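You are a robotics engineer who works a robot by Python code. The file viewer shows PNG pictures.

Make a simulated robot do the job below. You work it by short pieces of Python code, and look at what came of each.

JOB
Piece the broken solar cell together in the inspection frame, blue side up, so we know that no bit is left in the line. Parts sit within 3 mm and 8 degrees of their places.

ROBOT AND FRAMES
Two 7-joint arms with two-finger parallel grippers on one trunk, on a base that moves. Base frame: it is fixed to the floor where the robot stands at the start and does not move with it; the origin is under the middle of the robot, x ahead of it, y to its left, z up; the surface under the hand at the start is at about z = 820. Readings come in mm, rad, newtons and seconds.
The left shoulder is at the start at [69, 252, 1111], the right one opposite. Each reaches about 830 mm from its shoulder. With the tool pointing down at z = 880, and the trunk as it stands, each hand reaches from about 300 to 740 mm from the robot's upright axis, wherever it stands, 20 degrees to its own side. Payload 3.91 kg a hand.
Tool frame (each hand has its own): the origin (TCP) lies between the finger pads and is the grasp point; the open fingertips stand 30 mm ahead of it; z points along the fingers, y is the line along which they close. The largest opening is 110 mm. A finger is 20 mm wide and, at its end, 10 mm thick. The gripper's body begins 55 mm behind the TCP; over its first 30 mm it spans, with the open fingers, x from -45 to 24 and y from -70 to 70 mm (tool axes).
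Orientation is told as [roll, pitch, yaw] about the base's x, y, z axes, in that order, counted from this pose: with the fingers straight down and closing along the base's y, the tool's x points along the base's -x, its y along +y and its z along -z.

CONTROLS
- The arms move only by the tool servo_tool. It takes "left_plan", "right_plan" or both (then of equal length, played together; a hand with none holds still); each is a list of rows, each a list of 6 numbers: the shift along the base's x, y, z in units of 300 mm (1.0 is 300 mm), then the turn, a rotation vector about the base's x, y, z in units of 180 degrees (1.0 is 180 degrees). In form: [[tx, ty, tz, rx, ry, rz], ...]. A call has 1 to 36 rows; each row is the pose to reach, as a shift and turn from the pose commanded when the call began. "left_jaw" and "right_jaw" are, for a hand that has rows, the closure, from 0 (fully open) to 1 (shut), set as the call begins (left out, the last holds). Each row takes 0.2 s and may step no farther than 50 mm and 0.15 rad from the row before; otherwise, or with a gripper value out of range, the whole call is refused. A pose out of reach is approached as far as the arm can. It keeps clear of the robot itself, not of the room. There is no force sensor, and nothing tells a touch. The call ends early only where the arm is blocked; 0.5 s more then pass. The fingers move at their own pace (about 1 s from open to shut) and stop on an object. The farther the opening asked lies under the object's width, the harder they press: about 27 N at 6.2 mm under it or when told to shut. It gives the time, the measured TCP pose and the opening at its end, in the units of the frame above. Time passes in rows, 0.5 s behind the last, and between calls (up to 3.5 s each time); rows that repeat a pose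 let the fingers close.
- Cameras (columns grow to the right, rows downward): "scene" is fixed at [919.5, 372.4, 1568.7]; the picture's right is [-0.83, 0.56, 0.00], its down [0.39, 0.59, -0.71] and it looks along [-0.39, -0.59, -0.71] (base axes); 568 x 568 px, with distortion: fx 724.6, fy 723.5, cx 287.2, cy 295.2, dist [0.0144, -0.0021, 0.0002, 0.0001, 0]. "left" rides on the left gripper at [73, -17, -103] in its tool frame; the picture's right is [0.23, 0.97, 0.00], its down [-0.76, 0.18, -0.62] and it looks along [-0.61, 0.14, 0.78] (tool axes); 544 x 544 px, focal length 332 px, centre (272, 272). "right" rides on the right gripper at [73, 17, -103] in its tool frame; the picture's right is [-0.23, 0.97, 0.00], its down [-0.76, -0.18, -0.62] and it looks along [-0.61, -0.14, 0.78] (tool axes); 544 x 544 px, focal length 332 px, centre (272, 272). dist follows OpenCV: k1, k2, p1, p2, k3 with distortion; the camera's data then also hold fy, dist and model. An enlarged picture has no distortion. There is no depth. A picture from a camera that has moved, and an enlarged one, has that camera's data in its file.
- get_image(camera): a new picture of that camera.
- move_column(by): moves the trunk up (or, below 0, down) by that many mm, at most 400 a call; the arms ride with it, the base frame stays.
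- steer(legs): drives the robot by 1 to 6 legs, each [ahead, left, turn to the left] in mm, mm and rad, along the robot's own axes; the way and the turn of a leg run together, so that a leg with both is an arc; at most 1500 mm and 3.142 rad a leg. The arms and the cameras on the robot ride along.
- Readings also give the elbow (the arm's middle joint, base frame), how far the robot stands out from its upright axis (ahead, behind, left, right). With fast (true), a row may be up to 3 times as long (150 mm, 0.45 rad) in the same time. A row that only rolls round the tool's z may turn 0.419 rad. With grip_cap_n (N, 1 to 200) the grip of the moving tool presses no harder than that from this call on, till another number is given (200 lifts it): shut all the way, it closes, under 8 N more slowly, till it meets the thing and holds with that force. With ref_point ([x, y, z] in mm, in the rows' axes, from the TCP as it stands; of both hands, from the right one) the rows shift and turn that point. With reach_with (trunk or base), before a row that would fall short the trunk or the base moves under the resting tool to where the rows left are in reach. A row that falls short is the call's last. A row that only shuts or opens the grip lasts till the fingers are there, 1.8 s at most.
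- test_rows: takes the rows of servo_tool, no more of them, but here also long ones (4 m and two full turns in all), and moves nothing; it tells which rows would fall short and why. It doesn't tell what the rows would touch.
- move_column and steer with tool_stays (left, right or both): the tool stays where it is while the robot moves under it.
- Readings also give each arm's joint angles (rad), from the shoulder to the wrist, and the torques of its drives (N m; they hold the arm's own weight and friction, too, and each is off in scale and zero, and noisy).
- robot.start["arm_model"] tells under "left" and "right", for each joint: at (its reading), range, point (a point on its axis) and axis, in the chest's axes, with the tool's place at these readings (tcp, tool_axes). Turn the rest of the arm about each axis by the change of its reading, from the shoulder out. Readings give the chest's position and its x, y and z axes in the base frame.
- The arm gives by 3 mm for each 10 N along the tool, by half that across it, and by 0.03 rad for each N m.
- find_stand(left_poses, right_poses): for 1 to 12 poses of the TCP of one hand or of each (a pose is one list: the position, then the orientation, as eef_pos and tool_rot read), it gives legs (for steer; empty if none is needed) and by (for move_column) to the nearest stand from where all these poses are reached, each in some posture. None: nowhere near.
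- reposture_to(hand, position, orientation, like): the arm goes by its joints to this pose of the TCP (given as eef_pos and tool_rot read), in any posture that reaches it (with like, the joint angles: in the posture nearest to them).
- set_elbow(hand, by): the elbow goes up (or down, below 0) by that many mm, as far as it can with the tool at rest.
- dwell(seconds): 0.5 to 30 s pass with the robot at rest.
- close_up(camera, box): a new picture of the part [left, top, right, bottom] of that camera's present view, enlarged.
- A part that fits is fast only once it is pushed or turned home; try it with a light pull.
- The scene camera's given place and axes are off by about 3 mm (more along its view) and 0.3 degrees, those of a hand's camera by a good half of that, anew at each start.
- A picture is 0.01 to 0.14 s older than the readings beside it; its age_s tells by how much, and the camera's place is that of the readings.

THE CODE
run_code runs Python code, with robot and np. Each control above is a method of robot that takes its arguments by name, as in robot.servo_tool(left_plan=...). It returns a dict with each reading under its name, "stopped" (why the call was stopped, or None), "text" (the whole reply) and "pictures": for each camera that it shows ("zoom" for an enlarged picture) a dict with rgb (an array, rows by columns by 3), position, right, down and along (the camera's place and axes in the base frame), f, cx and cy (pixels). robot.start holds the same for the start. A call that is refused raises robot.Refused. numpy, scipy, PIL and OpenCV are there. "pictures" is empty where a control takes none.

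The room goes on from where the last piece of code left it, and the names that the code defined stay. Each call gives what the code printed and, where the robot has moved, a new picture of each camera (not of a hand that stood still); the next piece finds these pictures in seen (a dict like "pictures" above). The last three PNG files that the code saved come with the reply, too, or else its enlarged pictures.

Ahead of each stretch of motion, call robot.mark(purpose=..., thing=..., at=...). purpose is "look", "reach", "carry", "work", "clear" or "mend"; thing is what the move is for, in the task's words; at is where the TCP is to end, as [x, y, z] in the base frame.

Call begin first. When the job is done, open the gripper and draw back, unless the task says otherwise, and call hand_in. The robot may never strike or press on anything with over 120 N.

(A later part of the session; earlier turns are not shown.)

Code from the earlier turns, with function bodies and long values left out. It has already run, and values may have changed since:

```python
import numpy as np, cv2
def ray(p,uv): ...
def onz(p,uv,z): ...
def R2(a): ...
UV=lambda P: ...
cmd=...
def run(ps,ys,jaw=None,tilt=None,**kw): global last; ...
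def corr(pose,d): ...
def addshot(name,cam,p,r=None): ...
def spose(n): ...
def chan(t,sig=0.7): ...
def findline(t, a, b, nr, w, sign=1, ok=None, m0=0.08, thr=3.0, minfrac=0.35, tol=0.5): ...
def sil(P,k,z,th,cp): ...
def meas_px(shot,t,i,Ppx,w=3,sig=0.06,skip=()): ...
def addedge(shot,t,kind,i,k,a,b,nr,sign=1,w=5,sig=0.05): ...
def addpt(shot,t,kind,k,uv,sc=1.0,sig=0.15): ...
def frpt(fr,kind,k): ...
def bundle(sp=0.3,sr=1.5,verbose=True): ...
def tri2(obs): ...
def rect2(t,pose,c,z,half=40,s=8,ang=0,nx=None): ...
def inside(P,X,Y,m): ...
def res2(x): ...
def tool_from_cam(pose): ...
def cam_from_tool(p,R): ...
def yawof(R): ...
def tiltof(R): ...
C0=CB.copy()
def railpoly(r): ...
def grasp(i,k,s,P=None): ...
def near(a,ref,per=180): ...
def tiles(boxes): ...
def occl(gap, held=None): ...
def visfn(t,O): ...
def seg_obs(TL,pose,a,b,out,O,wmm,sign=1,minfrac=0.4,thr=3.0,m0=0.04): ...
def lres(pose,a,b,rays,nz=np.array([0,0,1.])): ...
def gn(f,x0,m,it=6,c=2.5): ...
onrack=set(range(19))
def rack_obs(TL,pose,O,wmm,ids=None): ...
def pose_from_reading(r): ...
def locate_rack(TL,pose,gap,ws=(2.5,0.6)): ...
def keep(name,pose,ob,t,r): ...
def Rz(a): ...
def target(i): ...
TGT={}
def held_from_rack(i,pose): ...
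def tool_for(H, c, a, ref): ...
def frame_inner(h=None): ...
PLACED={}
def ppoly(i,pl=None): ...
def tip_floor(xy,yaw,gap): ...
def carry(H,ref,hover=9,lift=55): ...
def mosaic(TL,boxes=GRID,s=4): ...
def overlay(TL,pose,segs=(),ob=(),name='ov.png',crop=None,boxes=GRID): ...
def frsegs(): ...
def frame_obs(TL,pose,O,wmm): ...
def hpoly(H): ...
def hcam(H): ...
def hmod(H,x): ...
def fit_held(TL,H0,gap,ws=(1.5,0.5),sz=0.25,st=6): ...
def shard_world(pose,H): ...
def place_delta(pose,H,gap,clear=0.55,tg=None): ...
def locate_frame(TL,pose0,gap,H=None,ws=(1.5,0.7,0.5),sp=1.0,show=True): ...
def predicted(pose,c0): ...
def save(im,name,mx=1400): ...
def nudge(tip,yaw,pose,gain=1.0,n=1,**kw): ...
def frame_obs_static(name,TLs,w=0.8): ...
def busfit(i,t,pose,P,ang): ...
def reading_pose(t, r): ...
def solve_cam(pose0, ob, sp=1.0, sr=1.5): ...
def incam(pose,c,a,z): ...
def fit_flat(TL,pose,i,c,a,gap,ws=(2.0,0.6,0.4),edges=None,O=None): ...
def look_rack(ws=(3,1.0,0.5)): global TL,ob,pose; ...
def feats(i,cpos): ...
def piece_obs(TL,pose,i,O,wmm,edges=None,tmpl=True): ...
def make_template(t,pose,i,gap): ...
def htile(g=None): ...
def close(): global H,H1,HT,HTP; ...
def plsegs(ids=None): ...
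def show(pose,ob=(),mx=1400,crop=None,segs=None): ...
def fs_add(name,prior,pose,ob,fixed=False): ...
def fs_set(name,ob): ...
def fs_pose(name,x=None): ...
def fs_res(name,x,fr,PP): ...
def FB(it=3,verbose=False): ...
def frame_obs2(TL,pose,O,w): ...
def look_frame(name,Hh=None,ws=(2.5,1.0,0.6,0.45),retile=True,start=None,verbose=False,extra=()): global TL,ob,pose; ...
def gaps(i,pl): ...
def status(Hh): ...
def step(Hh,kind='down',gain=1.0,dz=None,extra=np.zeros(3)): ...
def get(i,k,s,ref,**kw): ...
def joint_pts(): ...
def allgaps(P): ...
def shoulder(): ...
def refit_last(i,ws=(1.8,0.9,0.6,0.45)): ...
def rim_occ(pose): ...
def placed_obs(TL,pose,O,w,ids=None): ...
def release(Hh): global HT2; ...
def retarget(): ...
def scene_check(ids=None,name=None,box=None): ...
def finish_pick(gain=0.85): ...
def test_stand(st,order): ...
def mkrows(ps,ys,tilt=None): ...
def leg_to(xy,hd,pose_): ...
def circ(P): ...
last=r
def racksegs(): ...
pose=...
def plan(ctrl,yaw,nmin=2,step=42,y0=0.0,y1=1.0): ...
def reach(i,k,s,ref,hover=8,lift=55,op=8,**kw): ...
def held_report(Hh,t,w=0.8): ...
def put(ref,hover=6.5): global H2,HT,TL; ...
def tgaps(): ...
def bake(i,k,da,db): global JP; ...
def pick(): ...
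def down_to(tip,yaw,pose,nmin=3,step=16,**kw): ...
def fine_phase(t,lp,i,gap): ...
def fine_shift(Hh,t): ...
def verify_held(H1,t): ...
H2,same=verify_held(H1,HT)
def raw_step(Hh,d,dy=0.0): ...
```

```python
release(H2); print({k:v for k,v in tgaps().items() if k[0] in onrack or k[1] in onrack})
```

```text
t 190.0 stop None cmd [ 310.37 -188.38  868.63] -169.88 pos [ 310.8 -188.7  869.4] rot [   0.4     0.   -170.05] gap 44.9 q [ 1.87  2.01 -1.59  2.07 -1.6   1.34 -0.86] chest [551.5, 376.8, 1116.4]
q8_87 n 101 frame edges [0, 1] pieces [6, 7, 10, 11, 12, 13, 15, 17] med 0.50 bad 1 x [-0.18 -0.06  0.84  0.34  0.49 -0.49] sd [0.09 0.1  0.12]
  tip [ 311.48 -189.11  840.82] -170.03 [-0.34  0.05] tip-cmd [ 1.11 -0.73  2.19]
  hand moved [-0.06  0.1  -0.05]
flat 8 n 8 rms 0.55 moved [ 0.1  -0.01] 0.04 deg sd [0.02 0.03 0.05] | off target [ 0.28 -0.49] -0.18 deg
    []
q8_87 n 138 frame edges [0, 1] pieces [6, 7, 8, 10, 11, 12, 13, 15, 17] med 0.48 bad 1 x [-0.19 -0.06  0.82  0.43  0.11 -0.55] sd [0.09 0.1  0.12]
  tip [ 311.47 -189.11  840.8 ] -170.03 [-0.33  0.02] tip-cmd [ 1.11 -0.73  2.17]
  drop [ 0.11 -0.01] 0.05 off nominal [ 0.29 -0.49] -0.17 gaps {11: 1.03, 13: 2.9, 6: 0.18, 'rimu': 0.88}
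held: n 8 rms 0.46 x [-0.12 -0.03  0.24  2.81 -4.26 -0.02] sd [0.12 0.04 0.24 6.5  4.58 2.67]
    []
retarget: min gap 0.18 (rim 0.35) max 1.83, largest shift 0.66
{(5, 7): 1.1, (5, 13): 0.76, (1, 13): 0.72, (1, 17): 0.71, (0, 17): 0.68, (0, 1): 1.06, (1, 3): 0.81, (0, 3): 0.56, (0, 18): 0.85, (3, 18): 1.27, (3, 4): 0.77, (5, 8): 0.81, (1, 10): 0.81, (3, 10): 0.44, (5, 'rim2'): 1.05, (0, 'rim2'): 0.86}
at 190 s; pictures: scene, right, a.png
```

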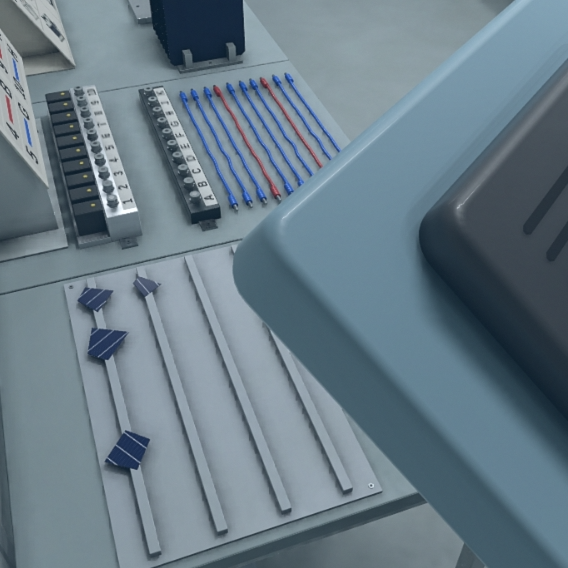

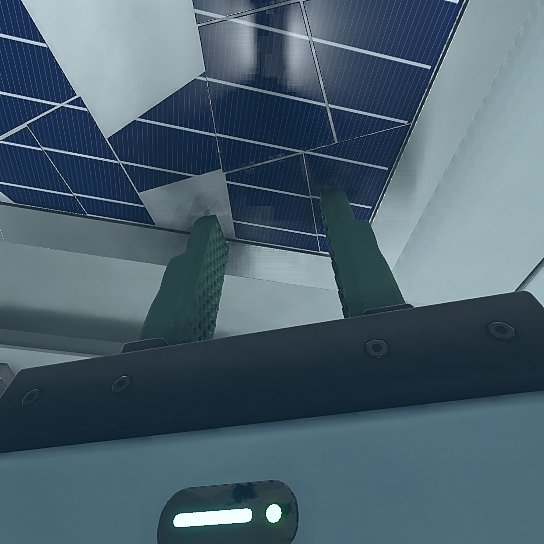

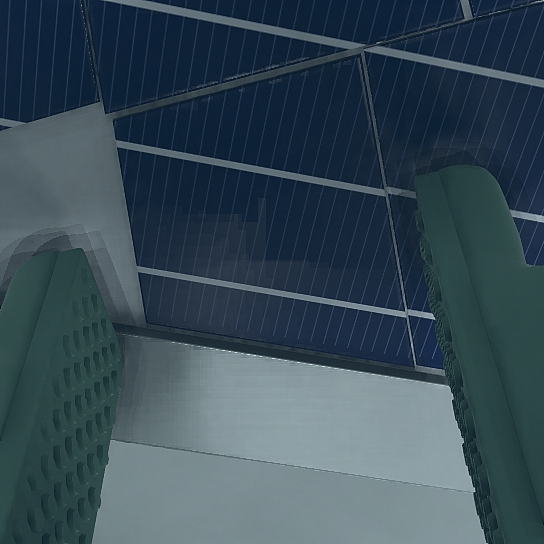

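```python
get(3,1,-6.5,-136)
```

```text
shard 3 w 38.6 q 9.7 rail 3.9 psi -136.5 neighbour 99.0
t 194.1 stop None cmd [ 801.12 -134.45  871.84] -136.36 pos [ 802.8 -135.4  872.6] rot [   0.     -0.23 -136.36] gap 46.9 q [ 1.93  0.61 -1.46  1.46 -1.7   1.58 -0.66] chest [551.9, 376.8, 1115.4]
rack fit n 6 pieces [3] rms 0.45 x [-0.14  0.79  0.13 -0.15  0.39  1.51] sd [0.07 0.05 0.15 1.42 1.44 1.58] []
tip [ 803.16 -134.67  843.51] -136.35 [-0.18  0.18] tip-cmd [ 2.04 -0.21  1.66] | to grasp [-0.62 -0.17 11.25] dyaw -0.12
delta [ -0.6   -0.34 -11.24] dyaw -0.02 expected drift [-0.44 -0.25 -0.11]
t 195.1 stop None cmd [ 800.96 -134.54  860.71] -136.39 pos [ 801.7 -134.9  860.9] rot [   0.     -0.23 -136.48] gap 46.9 q [ 1.91  0.61 -1.46  1.46 -1.72  1.56 -0.66] chest [552.0, 376.8, 1115.4]
rack fit n 9 pieces [3] rms 0.39 x [ 0.74  0.49 -0.41 -0.25  0.36  0.97] sd [0.07 0.04 0.12 1.38 1.42 1.41] []
tip [ 802.73 -135.14  832.12] -136.38 [-0.19  0.18] tip-cmd [ 1.77 -0.59  1.41] | to grasp [-0.04 -0.21 -0.15] dyaw -0.08
rail clearance 4.1
template [('e', 0, [-0.03, 0.03]), ('e', 1, [0.0, 0.04]), ('e', 2, [0.06, -0.09]), ('e', 3, [-0.0, 0.05]), ('b', 1, [0.08, 0.05]), ('b', 0, [0.04, 0.06]), ('b', 3, [0.11, 0.08]), ('b', 2, [-0.0, 0.04]), ('b', 5, [0.1, 0.08]), ('b', 4, [0.02, 0.03])]
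t 196.1 stop None cmd [ 800.96 -134.54  860.71] -136.39 pos [ 801.5 -135.1  860.8] rot [   0.11   -0.23 -136.48] gap 38.5 q [ 1.91  0.61 -1.46  1.46 -1.72  1.56 -0.66] chest [552.0, 376.8, 1115.4]
held: n 10 rms 0.20 x [ 0.19  0.24 -0.09 -1.48  0.66 -0.45] sd [0.06 0.04 0.12 4.69 2.62 2.38]
    []
width 38.6 held t [ 6.64 -0.05 -3.36]
at 196 s; pictures: scene, right, a.png
```

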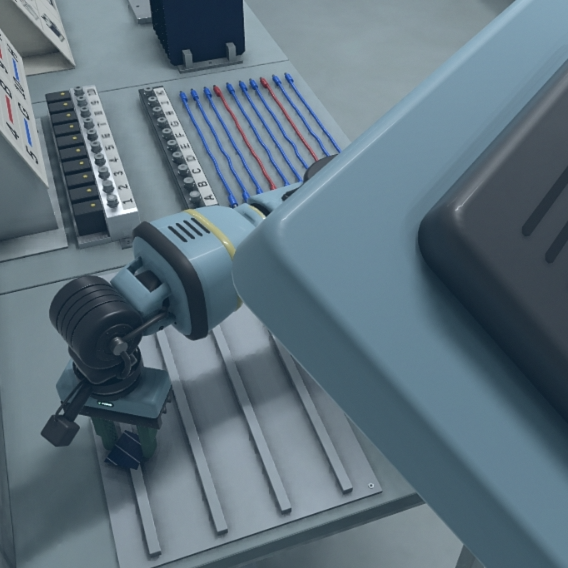

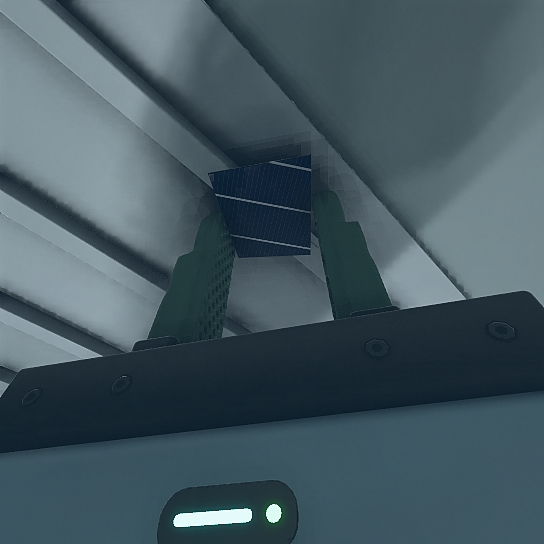

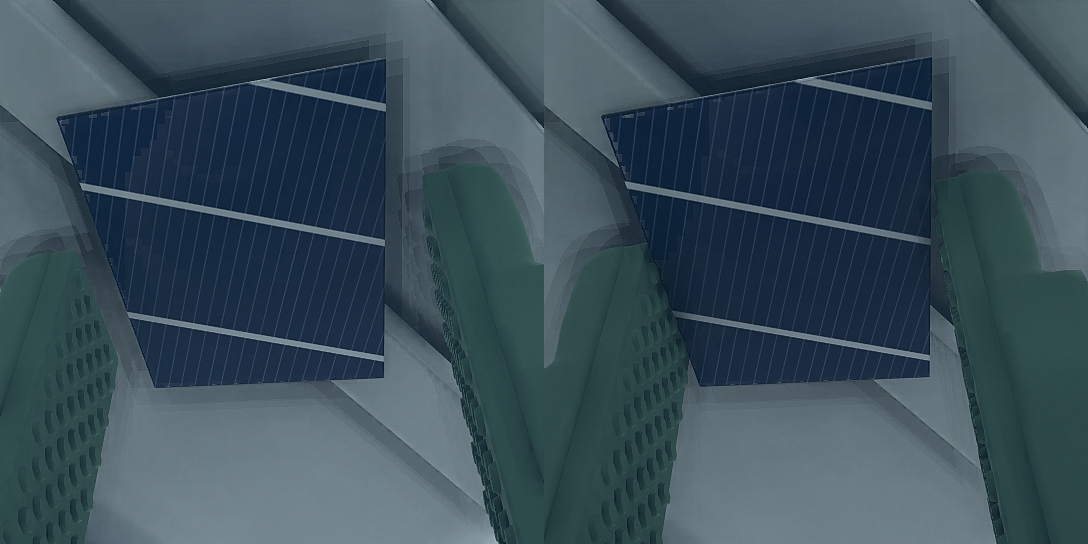

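```python
put(-169)
```

```text
t 199.4 stop None cmd [ 419.16 -149.05  872.21] -169.60 pos [ 420.4 -150.2  873. ] rot [  -0.06   -0.06 -169.6 ] gap 38.5 q [ 1.8   1.79 -1.47  2.24 -1.63  1.4  -0.47] chest [552.6, 375.7, 1113.9]
in hand: bus [[-0.02, -0.02], [-0.02, -0.02], [-0.01, -0.01], [-0.02, -0.02], [-0.02, -0.02], [-0.02, -0.02]] fine [-0.02 -0.02 -0.02 -0.01 -0.04] amp 1.22 1.19
p3_90 n 133 frame edges [0, 2, 3] pieces [2, 4, 7, 9, 10, 11, 13, 14, 15, 16, 17, 18] med 0.50 bad 0 x [-0.17  0.59  0.4   0.91  2.39  0.21] sd [0.09 0.1  0.12]
  tip [ 420.93 -149.64  843.99] -169.57 [0.11 0.29] tip-cmd [ 1.77 -0.59  1.78]
shard err [ 0.38 -0.09] 0.12 deg tilt [-0.1  -0.01] tip above support 6.30 shard top above floor 10.18
delta [-0.38  0.1  -5.25] dyaw -0.02 expected drift [-0.25  0.08  0.15]
t 200.3 stop None cmd [ 419.03 -149.03  866.8 ] -169.62 pos [ 420.  -149.9  867.1] rot [  -0.06   -0.06 -169.6 ] gap 38.5 q [ 1.79  1.79 -1.48  2.24 -1.64  1.38 -0.47] chest [552.6, 375.7, 1113.9]
p3_91 n 125 frame edges [0, 2, 3] pieces [2, 4, 7, 9, 10, 11, 13, 14, 15, 16, 17, 18] med 0.53 bad 0 x [ 0.1  -0.29  0.27  0.38  1.94  0.5 ] sd [0.09 0.1  0.12]
  tip [ 420.93 -149.98  838.75] -169.57 [0.11 0.25] tip-cmd [ 1.9  -0.95  1.94]
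  commanded [-0.13  0.02 -5.4 ] -0.02 moved [-0.   -0.34 -5.24] 0.00 dq [ -9.  -3.  -9.  -4.  -8. -15.   2.] tau [3.32, 4.48, 8.0, -0.07]
shard err [ 0.37 -0.43] 0.12 deg tilt [-0.1   0.03] tip above support 1.07 shard top above floor 4.94
  gaps if dropped now {10: 0.04, 18: 0.99, 16: 0.21, 4: 0.44}
at 200 s; pictures: scene, right, a.png
```

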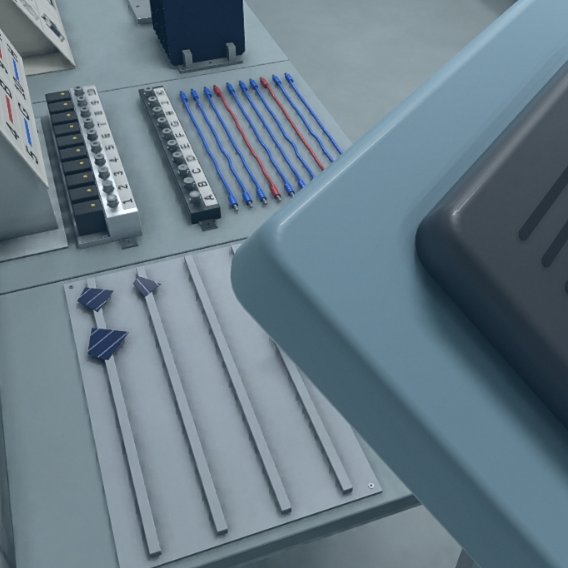

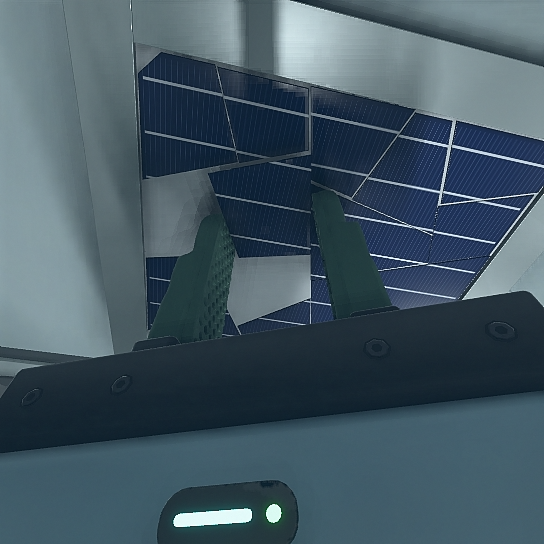

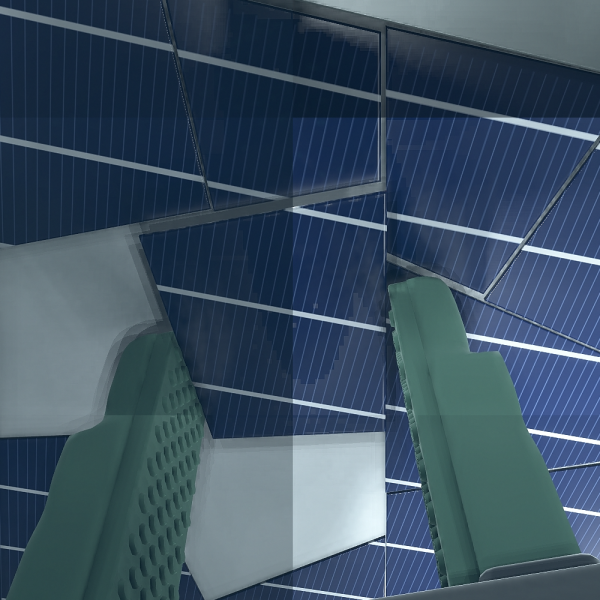

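```python
import inspect
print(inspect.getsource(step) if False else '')
step(H2,'nudge',gain=0.8,dz=0)
```

```text
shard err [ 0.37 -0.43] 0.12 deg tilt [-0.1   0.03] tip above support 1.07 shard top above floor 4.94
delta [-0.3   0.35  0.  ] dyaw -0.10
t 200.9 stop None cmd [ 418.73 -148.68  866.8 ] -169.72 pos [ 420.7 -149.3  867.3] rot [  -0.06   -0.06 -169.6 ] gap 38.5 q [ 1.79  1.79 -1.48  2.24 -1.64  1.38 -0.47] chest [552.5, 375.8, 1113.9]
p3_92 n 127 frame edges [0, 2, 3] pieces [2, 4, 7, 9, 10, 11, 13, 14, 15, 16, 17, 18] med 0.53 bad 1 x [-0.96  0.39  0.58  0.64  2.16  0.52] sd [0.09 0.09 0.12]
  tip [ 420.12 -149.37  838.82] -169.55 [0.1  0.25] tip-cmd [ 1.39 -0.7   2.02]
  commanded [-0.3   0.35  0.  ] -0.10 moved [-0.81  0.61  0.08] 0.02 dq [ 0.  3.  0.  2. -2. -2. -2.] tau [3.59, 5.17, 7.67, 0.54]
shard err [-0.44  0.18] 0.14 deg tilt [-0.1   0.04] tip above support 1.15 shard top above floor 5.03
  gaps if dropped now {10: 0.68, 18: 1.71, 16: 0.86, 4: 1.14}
at 201 s; pictures: scene, a.png
```

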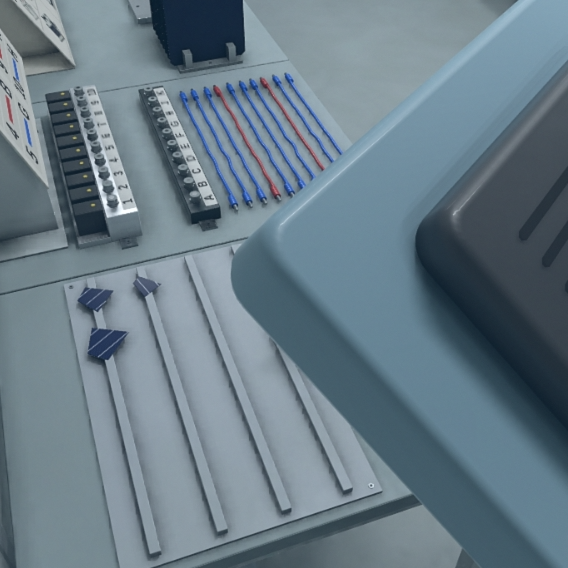

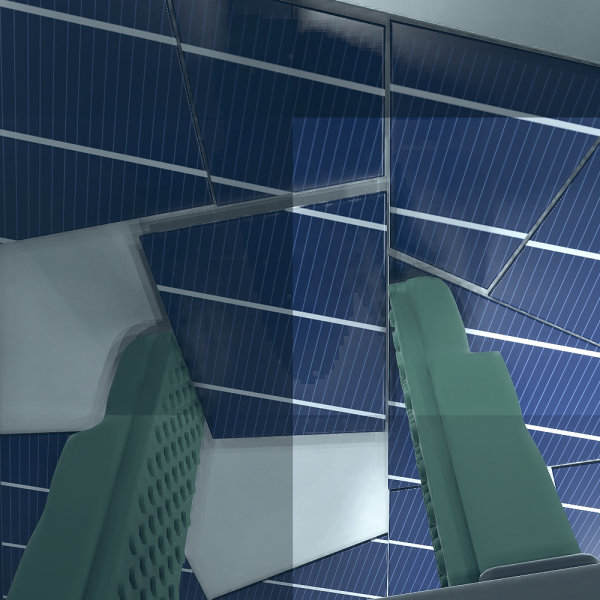

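```python
print([n for n in ['retarget','tgaps','gaps','shard_pose','held_pose','step','release','target'] if n in globals()])
import types
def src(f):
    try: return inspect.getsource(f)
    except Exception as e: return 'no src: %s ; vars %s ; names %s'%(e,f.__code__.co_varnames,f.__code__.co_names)
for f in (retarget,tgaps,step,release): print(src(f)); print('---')
print(tgaps())
print({i:np.round(TGT[i],3) for i in (0,1,3,5)} if isinstance(TGT,dict) else TGT)
print(PLACED[4], target(3))
```

```text
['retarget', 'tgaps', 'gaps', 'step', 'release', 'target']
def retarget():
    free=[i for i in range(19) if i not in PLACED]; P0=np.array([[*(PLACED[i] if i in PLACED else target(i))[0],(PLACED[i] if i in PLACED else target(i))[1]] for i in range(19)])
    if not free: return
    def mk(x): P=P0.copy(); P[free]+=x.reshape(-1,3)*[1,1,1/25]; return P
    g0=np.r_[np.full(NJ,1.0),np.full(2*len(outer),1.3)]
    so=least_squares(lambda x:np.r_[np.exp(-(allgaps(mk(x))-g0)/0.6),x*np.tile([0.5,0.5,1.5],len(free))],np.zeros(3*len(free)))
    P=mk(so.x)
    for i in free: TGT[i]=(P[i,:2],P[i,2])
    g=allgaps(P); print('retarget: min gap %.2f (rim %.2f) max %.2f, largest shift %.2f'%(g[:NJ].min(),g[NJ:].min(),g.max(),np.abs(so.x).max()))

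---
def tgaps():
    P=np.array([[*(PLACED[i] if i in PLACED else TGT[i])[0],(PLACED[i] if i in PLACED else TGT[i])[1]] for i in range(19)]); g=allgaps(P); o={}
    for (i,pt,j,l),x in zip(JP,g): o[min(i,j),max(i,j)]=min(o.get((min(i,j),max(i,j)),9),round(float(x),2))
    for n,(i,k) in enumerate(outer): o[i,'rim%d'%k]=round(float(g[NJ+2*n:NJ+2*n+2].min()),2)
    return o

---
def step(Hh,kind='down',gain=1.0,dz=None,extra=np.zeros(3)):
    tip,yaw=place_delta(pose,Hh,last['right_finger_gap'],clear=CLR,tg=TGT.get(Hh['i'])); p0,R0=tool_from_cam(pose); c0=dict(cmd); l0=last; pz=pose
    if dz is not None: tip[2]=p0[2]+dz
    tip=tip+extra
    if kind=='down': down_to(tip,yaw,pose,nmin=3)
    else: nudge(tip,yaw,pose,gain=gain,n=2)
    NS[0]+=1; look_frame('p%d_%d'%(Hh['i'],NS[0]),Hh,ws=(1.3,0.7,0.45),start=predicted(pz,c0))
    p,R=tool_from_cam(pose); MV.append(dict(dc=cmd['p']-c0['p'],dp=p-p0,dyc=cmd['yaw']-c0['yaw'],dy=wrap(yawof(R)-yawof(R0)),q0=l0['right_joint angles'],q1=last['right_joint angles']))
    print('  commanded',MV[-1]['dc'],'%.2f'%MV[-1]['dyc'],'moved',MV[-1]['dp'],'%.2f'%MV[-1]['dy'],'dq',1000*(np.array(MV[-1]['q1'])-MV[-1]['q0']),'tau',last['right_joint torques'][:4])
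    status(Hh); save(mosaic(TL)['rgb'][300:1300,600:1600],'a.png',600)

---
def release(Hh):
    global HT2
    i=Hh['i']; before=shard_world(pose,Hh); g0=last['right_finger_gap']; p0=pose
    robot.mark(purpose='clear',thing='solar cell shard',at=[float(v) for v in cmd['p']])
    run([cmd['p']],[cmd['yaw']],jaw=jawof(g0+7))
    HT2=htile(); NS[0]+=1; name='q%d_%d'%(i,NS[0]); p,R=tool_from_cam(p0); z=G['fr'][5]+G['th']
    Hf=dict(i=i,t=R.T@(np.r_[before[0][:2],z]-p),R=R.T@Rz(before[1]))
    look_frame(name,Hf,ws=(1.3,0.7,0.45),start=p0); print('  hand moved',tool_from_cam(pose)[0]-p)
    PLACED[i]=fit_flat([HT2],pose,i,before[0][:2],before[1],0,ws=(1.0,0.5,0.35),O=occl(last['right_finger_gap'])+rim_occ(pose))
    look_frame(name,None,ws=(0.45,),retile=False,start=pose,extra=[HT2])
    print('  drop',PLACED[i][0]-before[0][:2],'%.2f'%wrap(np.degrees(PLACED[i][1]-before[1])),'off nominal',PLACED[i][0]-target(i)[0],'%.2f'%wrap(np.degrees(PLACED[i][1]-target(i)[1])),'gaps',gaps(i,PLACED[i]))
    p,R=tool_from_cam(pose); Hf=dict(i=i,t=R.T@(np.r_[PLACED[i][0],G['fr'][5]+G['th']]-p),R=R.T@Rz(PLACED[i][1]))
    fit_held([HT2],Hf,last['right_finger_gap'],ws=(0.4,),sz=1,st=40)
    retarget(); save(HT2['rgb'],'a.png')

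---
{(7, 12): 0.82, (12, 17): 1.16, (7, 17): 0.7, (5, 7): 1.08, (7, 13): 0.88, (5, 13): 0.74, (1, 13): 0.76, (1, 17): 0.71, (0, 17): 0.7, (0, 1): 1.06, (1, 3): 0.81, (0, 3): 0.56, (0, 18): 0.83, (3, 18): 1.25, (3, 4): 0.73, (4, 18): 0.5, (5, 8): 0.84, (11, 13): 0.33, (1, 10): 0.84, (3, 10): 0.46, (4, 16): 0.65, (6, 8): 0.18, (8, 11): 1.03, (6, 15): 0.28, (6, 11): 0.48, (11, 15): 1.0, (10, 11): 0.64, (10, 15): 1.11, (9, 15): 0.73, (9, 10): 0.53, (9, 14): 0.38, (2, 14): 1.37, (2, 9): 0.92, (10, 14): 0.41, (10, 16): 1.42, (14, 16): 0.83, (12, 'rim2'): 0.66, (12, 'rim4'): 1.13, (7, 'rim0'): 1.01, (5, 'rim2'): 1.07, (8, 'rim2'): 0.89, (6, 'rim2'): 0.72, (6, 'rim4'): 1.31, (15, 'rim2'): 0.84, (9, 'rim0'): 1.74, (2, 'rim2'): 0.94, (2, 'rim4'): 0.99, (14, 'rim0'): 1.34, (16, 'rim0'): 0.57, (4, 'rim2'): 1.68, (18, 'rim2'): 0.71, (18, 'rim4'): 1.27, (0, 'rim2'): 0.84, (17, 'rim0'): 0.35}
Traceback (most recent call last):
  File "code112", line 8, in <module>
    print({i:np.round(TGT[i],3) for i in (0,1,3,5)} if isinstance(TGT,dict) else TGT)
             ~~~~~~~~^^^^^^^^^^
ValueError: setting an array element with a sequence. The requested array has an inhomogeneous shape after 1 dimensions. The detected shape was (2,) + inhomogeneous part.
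at 201 s; pictures: none, as the robot has not moved
```

```python
def whatif(Hh):
    i=Hh['i']; b=shard_world(pose,Hh); keep=dict(TGT)
    PLACED[i]=(b[0][:2].copy(),b[1])
    try:
        retarget(); g=tgaps()
        free=[j for j in range(19) if j not in PLACED]+[i]
        print({k:v for k,v in g.items() if k[0] in free or k[1] in free})
    finally:
        del PLACED[i]; TGT.clear(); TGT.update(keep)
whatif(H2)
```

```text
retarget: min gap 0.18 (rim 0.35) max 1.82, largest shift 0.59
{(5, 7): 1.1, (5, 13): 0.76, (1, 13): 0.54, (1, 17): 0.68, (0, 17): 0.58, (0, 1): 1.14, (1, 3): 0.65, (0, 3): 0.42, (0, 18): 0.92, (3, 18): 1.71, (3, 4): 1.14, (5, 8): 0.81, (1, 10): 0.83, (3, 10): 0.68, (5, 'rim2'): 1.05, (0, 'rim2'): 0.76}
at 201 s; pictures: none, as the robot has not moved
```

```python
release(H2)
print({k:v for k,v in tgaps().items() if k[0] in (0,1,3,5) or k[1] in (0,1,3,5)})
```

```text
t 201.5 stop None cmd [ 418.73 -148.68  866.8 ] -169.72 pos [ 420.7 -149.2  867.3] rot [   0.11    0.06 -169.88] gap 45.4 q [ 1.79  1.8  -1.48  2.24 -1.65  1.37 -0.46] chest [552.6, 375.7, 1113.9]
q3_93 n 121 frame edges [0, 2, 3] pieces [2, 4, 7, 9, 10, 11, 13, 14, 15, 16, 17, 18] med 0.53 bad 0 x [-0.56  0.13  0.09 -0.26  0.47  0.06] sd [0.09 0.09 0.12]
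  tip [ 420.3  -149.31  838.77] -169.88 [-0.06 -0.05] tip-cmd [ 1.57 -0.63  1.97]
  hand moved [ 0.18  0.06 -0.05]
flat 3 n 10 rms 0.31 moved [ 0.32 -0.18] -0.16 deg sd [0.02 0.03 0.04] | off target [-0.76  0.23] -0.30 deg
    []
q3_93 n 172 frame edges [0, 2, 3] pieces [2, 3, 4, 7, 9, 10, 11, 13, 14, 15, 16, 17, 18] med 0.39 bad 0 x [-0.56  0.13  0.08 -0.39  0.36  0.02] sd [0.09 0.09 0.12]
  tip [ 420.3  -149.3   838.76] -169.88 [-0.07 -0.05] tip-cmd [ 1.57 -0.63  1.96]
  drop [ 0.33 -0.17] -0.17 off nominal [-0.75  0.23] -0.31 gaps {10: 0.47, 18: 1.34, 16: 0.61, 4: 0.83}
held: n 10 rms 0.21 x [-0.01 -0.01  0.03 -3.22 -2.32 -1.6 ] sd [0.11 0.04 0.22 5.96 3.73 2.58]
    []
retarget: min gap 0.18 (rim 0.35) max 1.79, largest shift 0.55
{(5, 7): 1.1, (5, 13): 0.76, (1, 13): 0.69, (1, 17): 0.72, (0, 17): 0.68, (0, 1): 1.07, (1, 3): 0.77, (0, 3): 0.55, (0, 18): 0.86, (3, 18): 1.34, (3, 4): 0.83, (5, 8): 0.81, (1, 10): 0.82, (3, 10): 0.48, (5, 'rim2'): 1.05, (0, 'rim2'): 0.84}
at 202 s; pictures: scene, right, a.png
```

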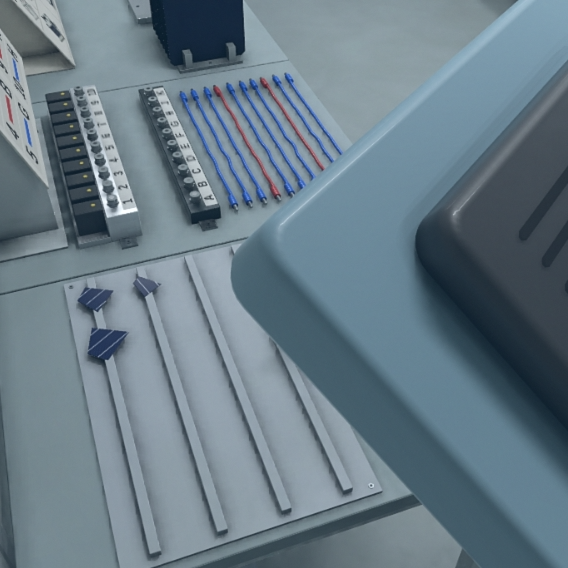

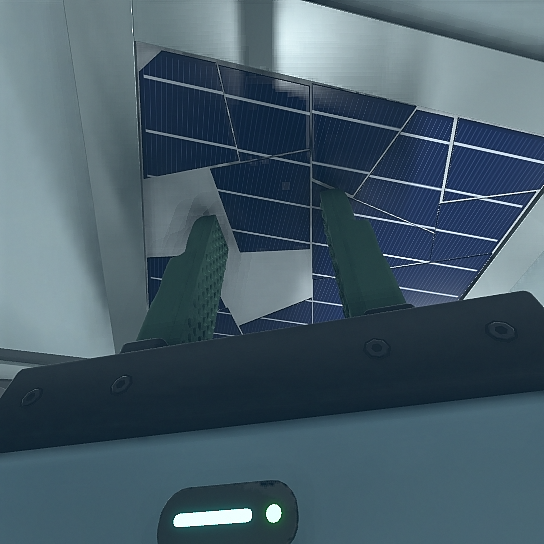

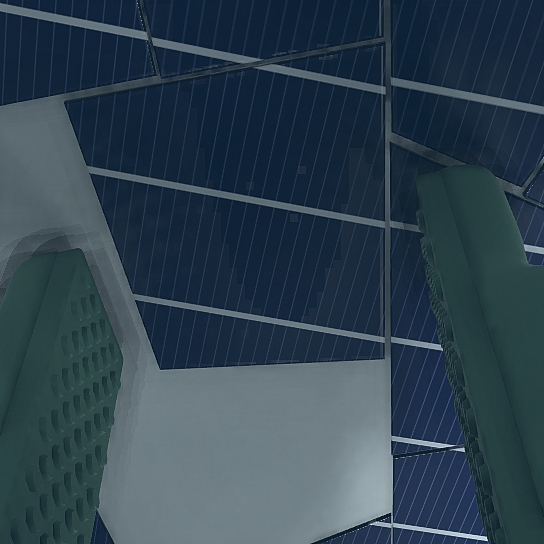

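```python
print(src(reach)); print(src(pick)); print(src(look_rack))
print(last['robot x, y, heading'], cmd)
B=np.array(last['robot x, y, heading'],float); print(B)
def hyp(st):
    # a point of the room, as it would lie for the present stand if the robot stood at st
    return lambda xy:(B[:2]+R2(B[2])@(R2(st[2]).T@(np.array(xy)-st[:2]))), np.degrees(st[2]-B[2])
def test2(st,order):
    f,hd=hyp(st)
    for i,k,s,p1,p2 in order:
        g=grasp(i,k,s); a=f(g['c']); b=f(TGT[i][0]); y1,y2=p1-hd,p2-hd; c=cmd['p'][:2]
        P=[np.r_[c,930],np.r_[(c+a)/2,930],np.r_[a,910],np.r_[a,860],np.r_[a,905],np.r_[(2*a+b)/3,915],np.r_[(a+2*b)/3,915],np.r_[b,905],np.r_[b,866]]
        Y=[cmd['yaw'],(cmd['yaw']+y1)/2,y1,y1,y1,(2*y1+y2)/3,(y1+2*y2)/3,y2,y2]
        t=robot.test_rows(right_plan=mkrows(P,Y))['text']; sh=shoulder()[:2]; print(i,'%.0f %.0f'%(np.linalg.norm(a-sh),np.linalg.norm(b-sh)),t[:300])
ORD=[(1,3,11,-120,-244),(5,2,-4.5,-86,-284),(0,1,-7,-143,-90)]
for dh in (0,0.2,0.3,0.36):
    print('turn',dh); test2(B+[0,0,dh],ORD)
```

```text
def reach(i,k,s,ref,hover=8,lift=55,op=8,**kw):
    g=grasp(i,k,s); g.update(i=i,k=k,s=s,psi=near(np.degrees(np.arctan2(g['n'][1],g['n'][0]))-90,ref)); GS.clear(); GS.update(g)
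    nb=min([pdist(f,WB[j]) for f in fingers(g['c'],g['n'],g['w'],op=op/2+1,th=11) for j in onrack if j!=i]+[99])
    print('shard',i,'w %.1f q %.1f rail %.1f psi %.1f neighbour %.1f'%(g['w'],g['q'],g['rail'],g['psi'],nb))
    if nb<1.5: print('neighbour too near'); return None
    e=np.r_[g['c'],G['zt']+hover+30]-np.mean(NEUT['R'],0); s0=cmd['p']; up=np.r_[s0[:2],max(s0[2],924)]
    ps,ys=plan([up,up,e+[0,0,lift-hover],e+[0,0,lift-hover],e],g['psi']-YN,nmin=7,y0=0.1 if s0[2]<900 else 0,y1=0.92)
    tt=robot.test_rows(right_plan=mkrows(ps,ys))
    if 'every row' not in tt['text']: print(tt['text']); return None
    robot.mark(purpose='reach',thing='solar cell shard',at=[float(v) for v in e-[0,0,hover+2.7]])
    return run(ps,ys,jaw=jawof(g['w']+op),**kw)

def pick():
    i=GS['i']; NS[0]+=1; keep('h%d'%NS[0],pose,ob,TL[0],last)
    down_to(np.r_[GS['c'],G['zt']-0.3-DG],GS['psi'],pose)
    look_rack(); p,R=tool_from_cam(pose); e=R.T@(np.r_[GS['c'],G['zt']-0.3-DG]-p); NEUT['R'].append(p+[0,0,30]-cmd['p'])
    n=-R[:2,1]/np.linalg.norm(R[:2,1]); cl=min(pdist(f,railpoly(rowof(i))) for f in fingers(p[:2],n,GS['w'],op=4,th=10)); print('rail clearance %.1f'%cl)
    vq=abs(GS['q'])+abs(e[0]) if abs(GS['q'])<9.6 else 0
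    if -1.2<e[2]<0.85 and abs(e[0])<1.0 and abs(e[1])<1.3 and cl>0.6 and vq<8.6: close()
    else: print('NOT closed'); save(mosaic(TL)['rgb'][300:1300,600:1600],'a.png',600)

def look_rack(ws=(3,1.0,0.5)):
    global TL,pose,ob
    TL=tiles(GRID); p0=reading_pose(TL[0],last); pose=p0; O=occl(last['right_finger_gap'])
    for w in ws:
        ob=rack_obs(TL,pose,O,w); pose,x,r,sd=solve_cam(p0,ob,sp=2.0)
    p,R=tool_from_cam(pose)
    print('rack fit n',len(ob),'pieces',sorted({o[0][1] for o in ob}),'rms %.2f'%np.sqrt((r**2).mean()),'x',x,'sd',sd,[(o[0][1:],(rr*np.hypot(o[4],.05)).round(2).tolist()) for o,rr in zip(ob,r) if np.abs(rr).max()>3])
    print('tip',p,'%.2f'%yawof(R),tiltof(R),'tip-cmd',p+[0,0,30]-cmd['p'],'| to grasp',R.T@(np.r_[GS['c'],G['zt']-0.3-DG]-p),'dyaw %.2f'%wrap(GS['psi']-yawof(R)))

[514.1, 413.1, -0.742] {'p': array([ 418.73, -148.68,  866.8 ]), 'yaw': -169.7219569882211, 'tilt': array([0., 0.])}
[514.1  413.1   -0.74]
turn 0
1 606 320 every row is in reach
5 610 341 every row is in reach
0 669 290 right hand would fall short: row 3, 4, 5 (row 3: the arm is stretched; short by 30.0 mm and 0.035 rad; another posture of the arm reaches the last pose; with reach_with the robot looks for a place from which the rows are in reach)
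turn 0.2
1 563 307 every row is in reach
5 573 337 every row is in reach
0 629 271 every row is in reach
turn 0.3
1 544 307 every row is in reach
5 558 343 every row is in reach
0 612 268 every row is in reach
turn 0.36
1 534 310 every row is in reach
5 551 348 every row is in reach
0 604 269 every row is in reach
at 202 s; pictures: scene
```

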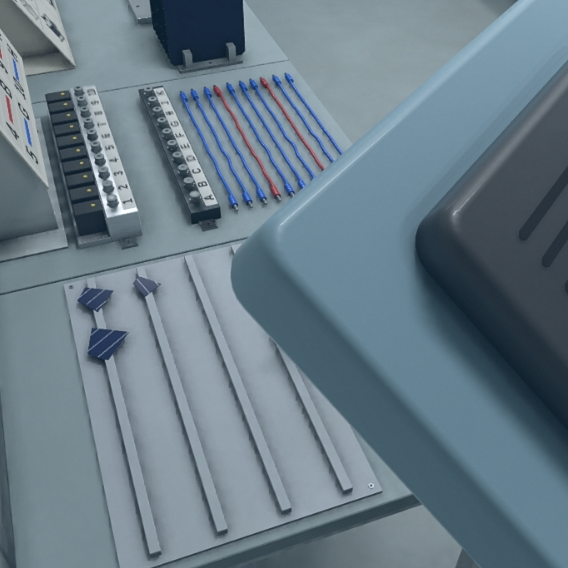

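```python
r=robot.get_image(camera='left'); L=r['pictures']['left']; save(L['rgb'],'a.png',800)
print(last['left_eef_pos'],np.degrees(last['left_tool_rot']),last['left_elbow'],UV(np.array(last['left_eef_pos'])[:2]),UV(np.array(last['left_elbow'])[:2]))
print({k:L[k] for k in L if k!='rgb'})
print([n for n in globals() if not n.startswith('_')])
```

```text
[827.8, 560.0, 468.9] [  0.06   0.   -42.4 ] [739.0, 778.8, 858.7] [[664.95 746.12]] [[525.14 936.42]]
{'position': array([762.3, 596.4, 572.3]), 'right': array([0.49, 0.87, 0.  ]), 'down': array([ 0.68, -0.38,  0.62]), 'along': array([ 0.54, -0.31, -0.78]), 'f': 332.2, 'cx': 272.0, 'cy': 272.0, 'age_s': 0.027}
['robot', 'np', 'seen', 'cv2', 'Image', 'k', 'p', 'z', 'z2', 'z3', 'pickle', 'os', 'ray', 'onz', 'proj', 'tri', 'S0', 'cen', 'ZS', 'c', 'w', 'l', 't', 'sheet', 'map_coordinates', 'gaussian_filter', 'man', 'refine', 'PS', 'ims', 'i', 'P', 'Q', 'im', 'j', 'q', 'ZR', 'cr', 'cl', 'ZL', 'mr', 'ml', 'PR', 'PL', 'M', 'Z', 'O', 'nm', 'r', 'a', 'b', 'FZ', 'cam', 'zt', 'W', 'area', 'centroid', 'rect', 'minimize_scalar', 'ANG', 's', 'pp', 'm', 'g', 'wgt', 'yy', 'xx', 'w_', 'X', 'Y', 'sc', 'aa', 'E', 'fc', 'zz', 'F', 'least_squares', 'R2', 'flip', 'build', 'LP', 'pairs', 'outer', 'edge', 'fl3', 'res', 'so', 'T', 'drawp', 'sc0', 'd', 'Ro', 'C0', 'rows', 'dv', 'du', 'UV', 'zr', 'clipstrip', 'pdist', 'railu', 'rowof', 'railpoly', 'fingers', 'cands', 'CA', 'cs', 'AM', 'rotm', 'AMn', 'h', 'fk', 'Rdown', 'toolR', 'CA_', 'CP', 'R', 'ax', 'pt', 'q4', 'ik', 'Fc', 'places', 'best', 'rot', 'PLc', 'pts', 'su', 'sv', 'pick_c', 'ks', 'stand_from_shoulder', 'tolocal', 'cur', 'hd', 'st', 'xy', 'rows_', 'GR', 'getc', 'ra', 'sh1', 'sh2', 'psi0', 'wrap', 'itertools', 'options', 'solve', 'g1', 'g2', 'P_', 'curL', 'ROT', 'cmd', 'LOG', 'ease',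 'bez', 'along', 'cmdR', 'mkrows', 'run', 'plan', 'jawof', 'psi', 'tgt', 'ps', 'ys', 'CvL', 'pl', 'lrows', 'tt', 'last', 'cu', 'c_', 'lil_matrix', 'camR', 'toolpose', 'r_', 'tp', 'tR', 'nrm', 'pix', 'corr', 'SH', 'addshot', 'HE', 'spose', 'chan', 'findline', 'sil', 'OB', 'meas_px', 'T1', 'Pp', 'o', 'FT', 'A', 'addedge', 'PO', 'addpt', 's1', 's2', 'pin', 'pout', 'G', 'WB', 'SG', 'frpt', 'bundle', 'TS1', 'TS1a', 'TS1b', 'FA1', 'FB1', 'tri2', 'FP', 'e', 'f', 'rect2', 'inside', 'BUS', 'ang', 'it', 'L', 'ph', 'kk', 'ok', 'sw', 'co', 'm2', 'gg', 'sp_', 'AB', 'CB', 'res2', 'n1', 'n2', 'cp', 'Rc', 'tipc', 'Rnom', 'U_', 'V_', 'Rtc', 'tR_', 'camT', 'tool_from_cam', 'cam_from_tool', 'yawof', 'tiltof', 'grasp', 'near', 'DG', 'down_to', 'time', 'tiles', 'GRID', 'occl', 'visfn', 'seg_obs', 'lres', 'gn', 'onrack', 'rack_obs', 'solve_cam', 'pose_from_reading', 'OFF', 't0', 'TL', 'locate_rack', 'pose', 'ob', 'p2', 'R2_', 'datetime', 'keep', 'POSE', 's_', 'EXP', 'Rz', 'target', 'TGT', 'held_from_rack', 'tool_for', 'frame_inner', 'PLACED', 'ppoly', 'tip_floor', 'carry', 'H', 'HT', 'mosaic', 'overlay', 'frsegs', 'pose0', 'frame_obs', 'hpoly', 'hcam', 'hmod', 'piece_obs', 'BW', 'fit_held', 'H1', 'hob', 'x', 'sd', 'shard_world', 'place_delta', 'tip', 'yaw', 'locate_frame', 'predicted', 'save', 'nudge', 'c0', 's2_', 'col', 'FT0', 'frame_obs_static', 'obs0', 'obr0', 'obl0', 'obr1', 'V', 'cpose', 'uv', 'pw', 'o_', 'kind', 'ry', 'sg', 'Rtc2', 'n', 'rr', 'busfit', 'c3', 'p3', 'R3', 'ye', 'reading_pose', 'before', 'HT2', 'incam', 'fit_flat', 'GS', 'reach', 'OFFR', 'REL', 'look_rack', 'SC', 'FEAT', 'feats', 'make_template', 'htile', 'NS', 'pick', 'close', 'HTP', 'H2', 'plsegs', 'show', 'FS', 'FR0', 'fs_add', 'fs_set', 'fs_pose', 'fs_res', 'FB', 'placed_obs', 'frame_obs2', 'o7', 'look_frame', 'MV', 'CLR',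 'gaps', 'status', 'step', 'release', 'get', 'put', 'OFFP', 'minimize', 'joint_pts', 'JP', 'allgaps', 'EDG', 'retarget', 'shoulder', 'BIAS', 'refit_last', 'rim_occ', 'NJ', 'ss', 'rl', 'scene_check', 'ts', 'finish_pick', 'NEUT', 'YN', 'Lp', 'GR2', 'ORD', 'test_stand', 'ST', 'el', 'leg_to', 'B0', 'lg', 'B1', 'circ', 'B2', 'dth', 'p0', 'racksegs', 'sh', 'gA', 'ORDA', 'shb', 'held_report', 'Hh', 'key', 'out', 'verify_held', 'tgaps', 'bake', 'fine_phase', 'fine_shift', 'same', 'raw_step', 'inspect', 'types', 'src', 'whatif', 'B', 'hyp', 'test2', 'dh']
at 202 s; pictures: a.png
```

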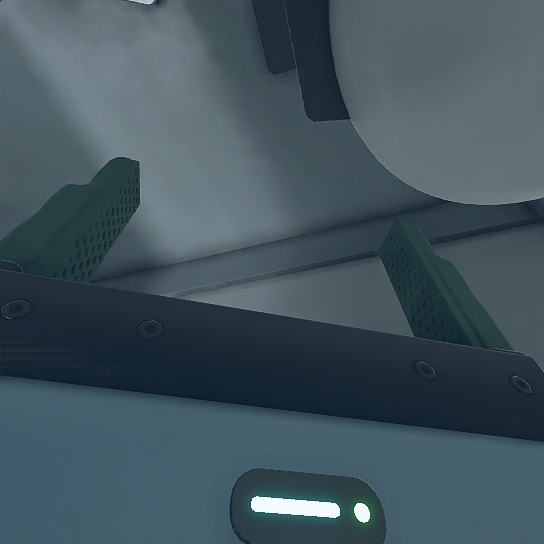

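```python
r=robot.get_image(camera='left'); L=r['pictures']['left']
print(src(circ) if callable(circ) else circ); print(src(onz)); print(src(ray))
pts=[(330,10),(329,40),(333,75),(342,103),(357,133),(380,162),(410,185),(445,199),(480,204),(515,203),(540,197)]
for z in (100,200,300,350,400,440):
    W_=np.array([onz(L,*p_,z) if onz.__code__.co_argcount==4 else onz(L,p_,z) for p_ in pts]).reshape(len(pts),-1)[:,:2]; U=UV(W_)
    A_=np.c_[2*U,np.ones(len(U))]; s_=np.linalg.lstsq(A_,(U**2).sum(1),rcond=None)[0]; print(z,s_[:2],np.sqrt(s_[2]+s_[0]**2+s_[1]**2))
```

```text
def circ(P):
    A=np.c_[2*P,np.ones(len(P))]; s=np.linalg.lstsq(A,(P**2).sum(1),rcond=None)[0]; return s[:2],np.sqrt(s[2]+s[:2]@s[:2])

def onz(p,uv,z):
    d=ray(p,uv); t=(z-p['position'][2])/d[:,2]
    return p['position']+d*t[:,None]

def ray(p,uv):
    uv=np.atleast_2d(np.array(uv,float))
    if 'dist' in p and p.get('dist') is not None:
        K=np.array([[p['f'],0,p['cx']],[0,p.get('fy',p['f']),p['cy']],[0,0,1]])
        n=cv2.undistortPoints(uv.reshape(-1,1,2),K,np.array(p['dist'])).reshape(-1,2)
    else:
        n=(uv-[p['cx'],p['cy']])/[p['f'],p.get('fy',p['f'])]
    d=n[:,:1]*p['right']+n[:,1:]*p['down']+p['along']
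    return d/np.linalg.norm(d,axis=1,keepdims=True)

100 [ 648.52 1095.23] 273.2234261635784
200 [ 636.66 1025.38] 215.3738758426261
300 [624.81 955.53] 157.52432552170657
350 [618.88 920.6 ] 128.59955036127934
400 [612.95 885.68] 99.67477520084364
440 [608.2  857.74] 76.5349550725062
at 202 s; pictures: none, as the robot has not moved
```

```python
S=robot.get_image(camera='scene')['pictures']['scene']
for nm_,px,z in [('box foot',(52,232),820),('box foot2',(68,245),820),('relay block',(85,243),820),('relay block r',(140,236),820),('socket strip',(205,222),820)]:
    print(nm_,onz(S,px,z)[0].round(),UV(onz(S,px,z)[0,:2]).round())
for i in (0,1,5): print(i,np.round(C0[i]),UV(np.array(C0[i])[:2]).round())
st=B+[0,0,0.3]
test2(st,[(1,3,11,-120,-244),(5,2,-4.5,-266,-104),(5,2,-4.5,-86,-284),(5,2,-4.5,-86,76),(0,1,-7,-143,-90),(0,1,-7,-323,-270)])
z_=robot.close_up(camera='scene',box=[0,60,320,380]); save(z_['pictures']['zoom']['rgb'],'a.png',900)
```

```text
box foot [ 735. -578.  820.] [[ 855. -379.]]
box foot2 [ 726. -533.  820.] [[ 835. -339.]]
relay block [ 702. -523.  820.] [[ 809. -335.]]
relay block r [ 623. -491.  820.] [[ 724. -323.]]
socket strip [ 520. -464.  820.] [[ 618. -322.]]
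0 [ 739. -392.] [[ 812. -199.]]
1 [ 761. -305.] [[ 812. -109.]]
5 [ 667. -374.] [[ 738. -199.]]
1 544 307 every row is in reach
5 558 343 every row is in reach
5 558 343 every row is in reach
5 558 343 right hand would fall short: row 6, 7, 8, 9 (row 6: joint 7 at its end (1 is at the shoulder); short by 7.0 mm and 0.052 rad; another posture of the arm reaches the last pose; with reach_with the robot looks for a place from which the rows are in reach)
0 612 268 every row is in reach
0 612 268 every row is in reach
at 202 s; pictures: scene, a.png
```

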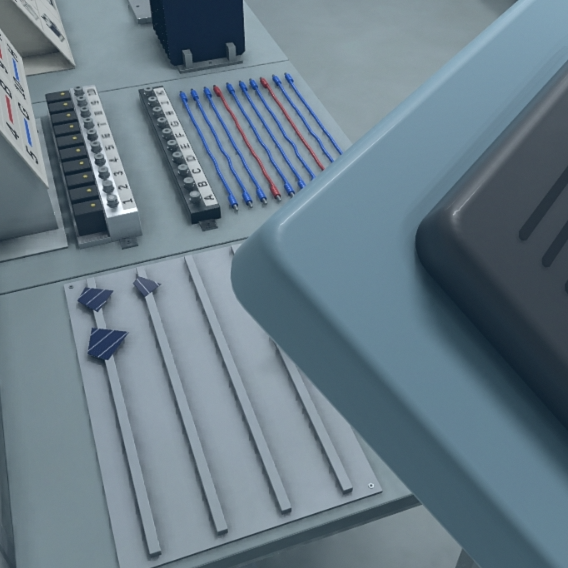

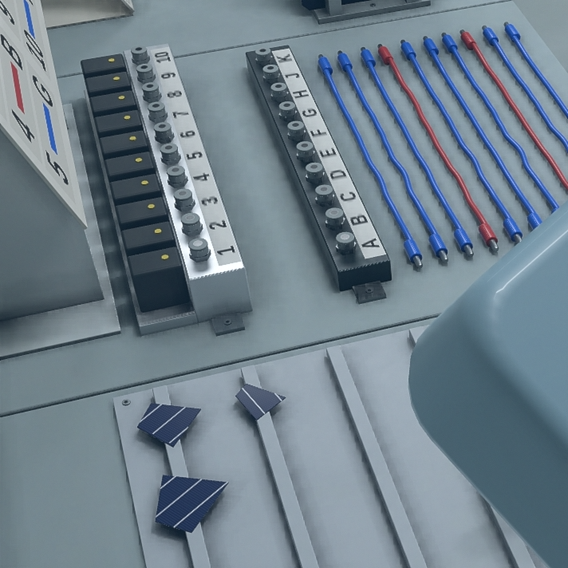

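```python
g=grasp(1,3,11)
robot.mark(purpose='reach',thing='solar cell shard',at=[float(g['c'][0]),float(g['c'][1]),861.0])
s0=cmd['p'].copy()
ps,ys=plan([s0+[0,0,45],s0+[0,0,45],s0+[12,-6,72]],cmd['yaw'],nmin=4)
run(ps,ys)
if not last['stopped']:
    Bb=np.array(last['robot x, y, heading'],float)
    r=robot.steer(legs=[[0,0,0.3]]); print(r['text'][:900])
    B3=np.array(r['robot x, y, heading'],float); last=r; dth=B3[2]-Bb[2]
    pc=np.r_[B3[:2]+R2(dth)@(cmd['p'][:2]-Bb[:2]),cmd['p'][2]]
    print(B3,'rigid',pc,cmd['yaw']+np.degrees(dth),'measured',r['right_eef_pos'],np.degrees(r['right_tool_rot']))
```

```text
t 202.7 stop None cmd [ 430.73 -154.68  938.8 ] -169.72 pos [ 432.2 -155.3  938.8] rot [   0.11   -0.06 -169.88] gap 45.4 q [ 1.92  1.77 -1.34  2.23 -1.5   1.6  -0.45] chest [552.5, 375.8, 1114.1]
time: 204.2
left_eef_pos: [768.3, 647.0, 470.1]
left_tool_rot: [-0.001, 0.0, -0.441]
left_finger_gap: 110.3
left_joint angles: [-0.138, 0.567, -0.337, 1.763, 0.25, -0.96, 0.48]
left_joint torques: [-2.99, 4.79, 2.33, 4.95, 0.2, -0.13, 0.05]
left_elbow: [619.5, 829.6, 859.2]
right_eef_pos: [604.2, -153.0, 939.6]
right_tool_rot: [0.001, 0.001, -2.666]
right_finger_gap: 45.4
right_joint angles: [1.922, 1.766, -1.342, 2.227, -1.506, 1.602, -0.452]
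right_joint torques: [4.88, 3.55, 8.22, -0.06, -0.1, -0.22, -0.1]
right_elbow: [298.8, -130.5, 1118.0]
trunk travel left (down, up): [-368.0, 146.0]
robot x, y, heading: [514.8, 410.4, -0.443]
stands out: [408.0, 302.0, 499.0, 650.0]
chest position: [560.5, 389.3, 1113.9]
chest axes: [[0.7866, -0.373, -0.492], [0.4285, 0.9035, 0.0], [0.4446, -0.2108, 0.8706]]
[514.8  410.4   -0.44] rigid [ 602.37 -156.75  938.8 ] -152.5905189138095 measured [604.2, -153.0, 939.6] [   0.06    0.06 -152.75]
at 204 s; pictures: scene, right, left
```

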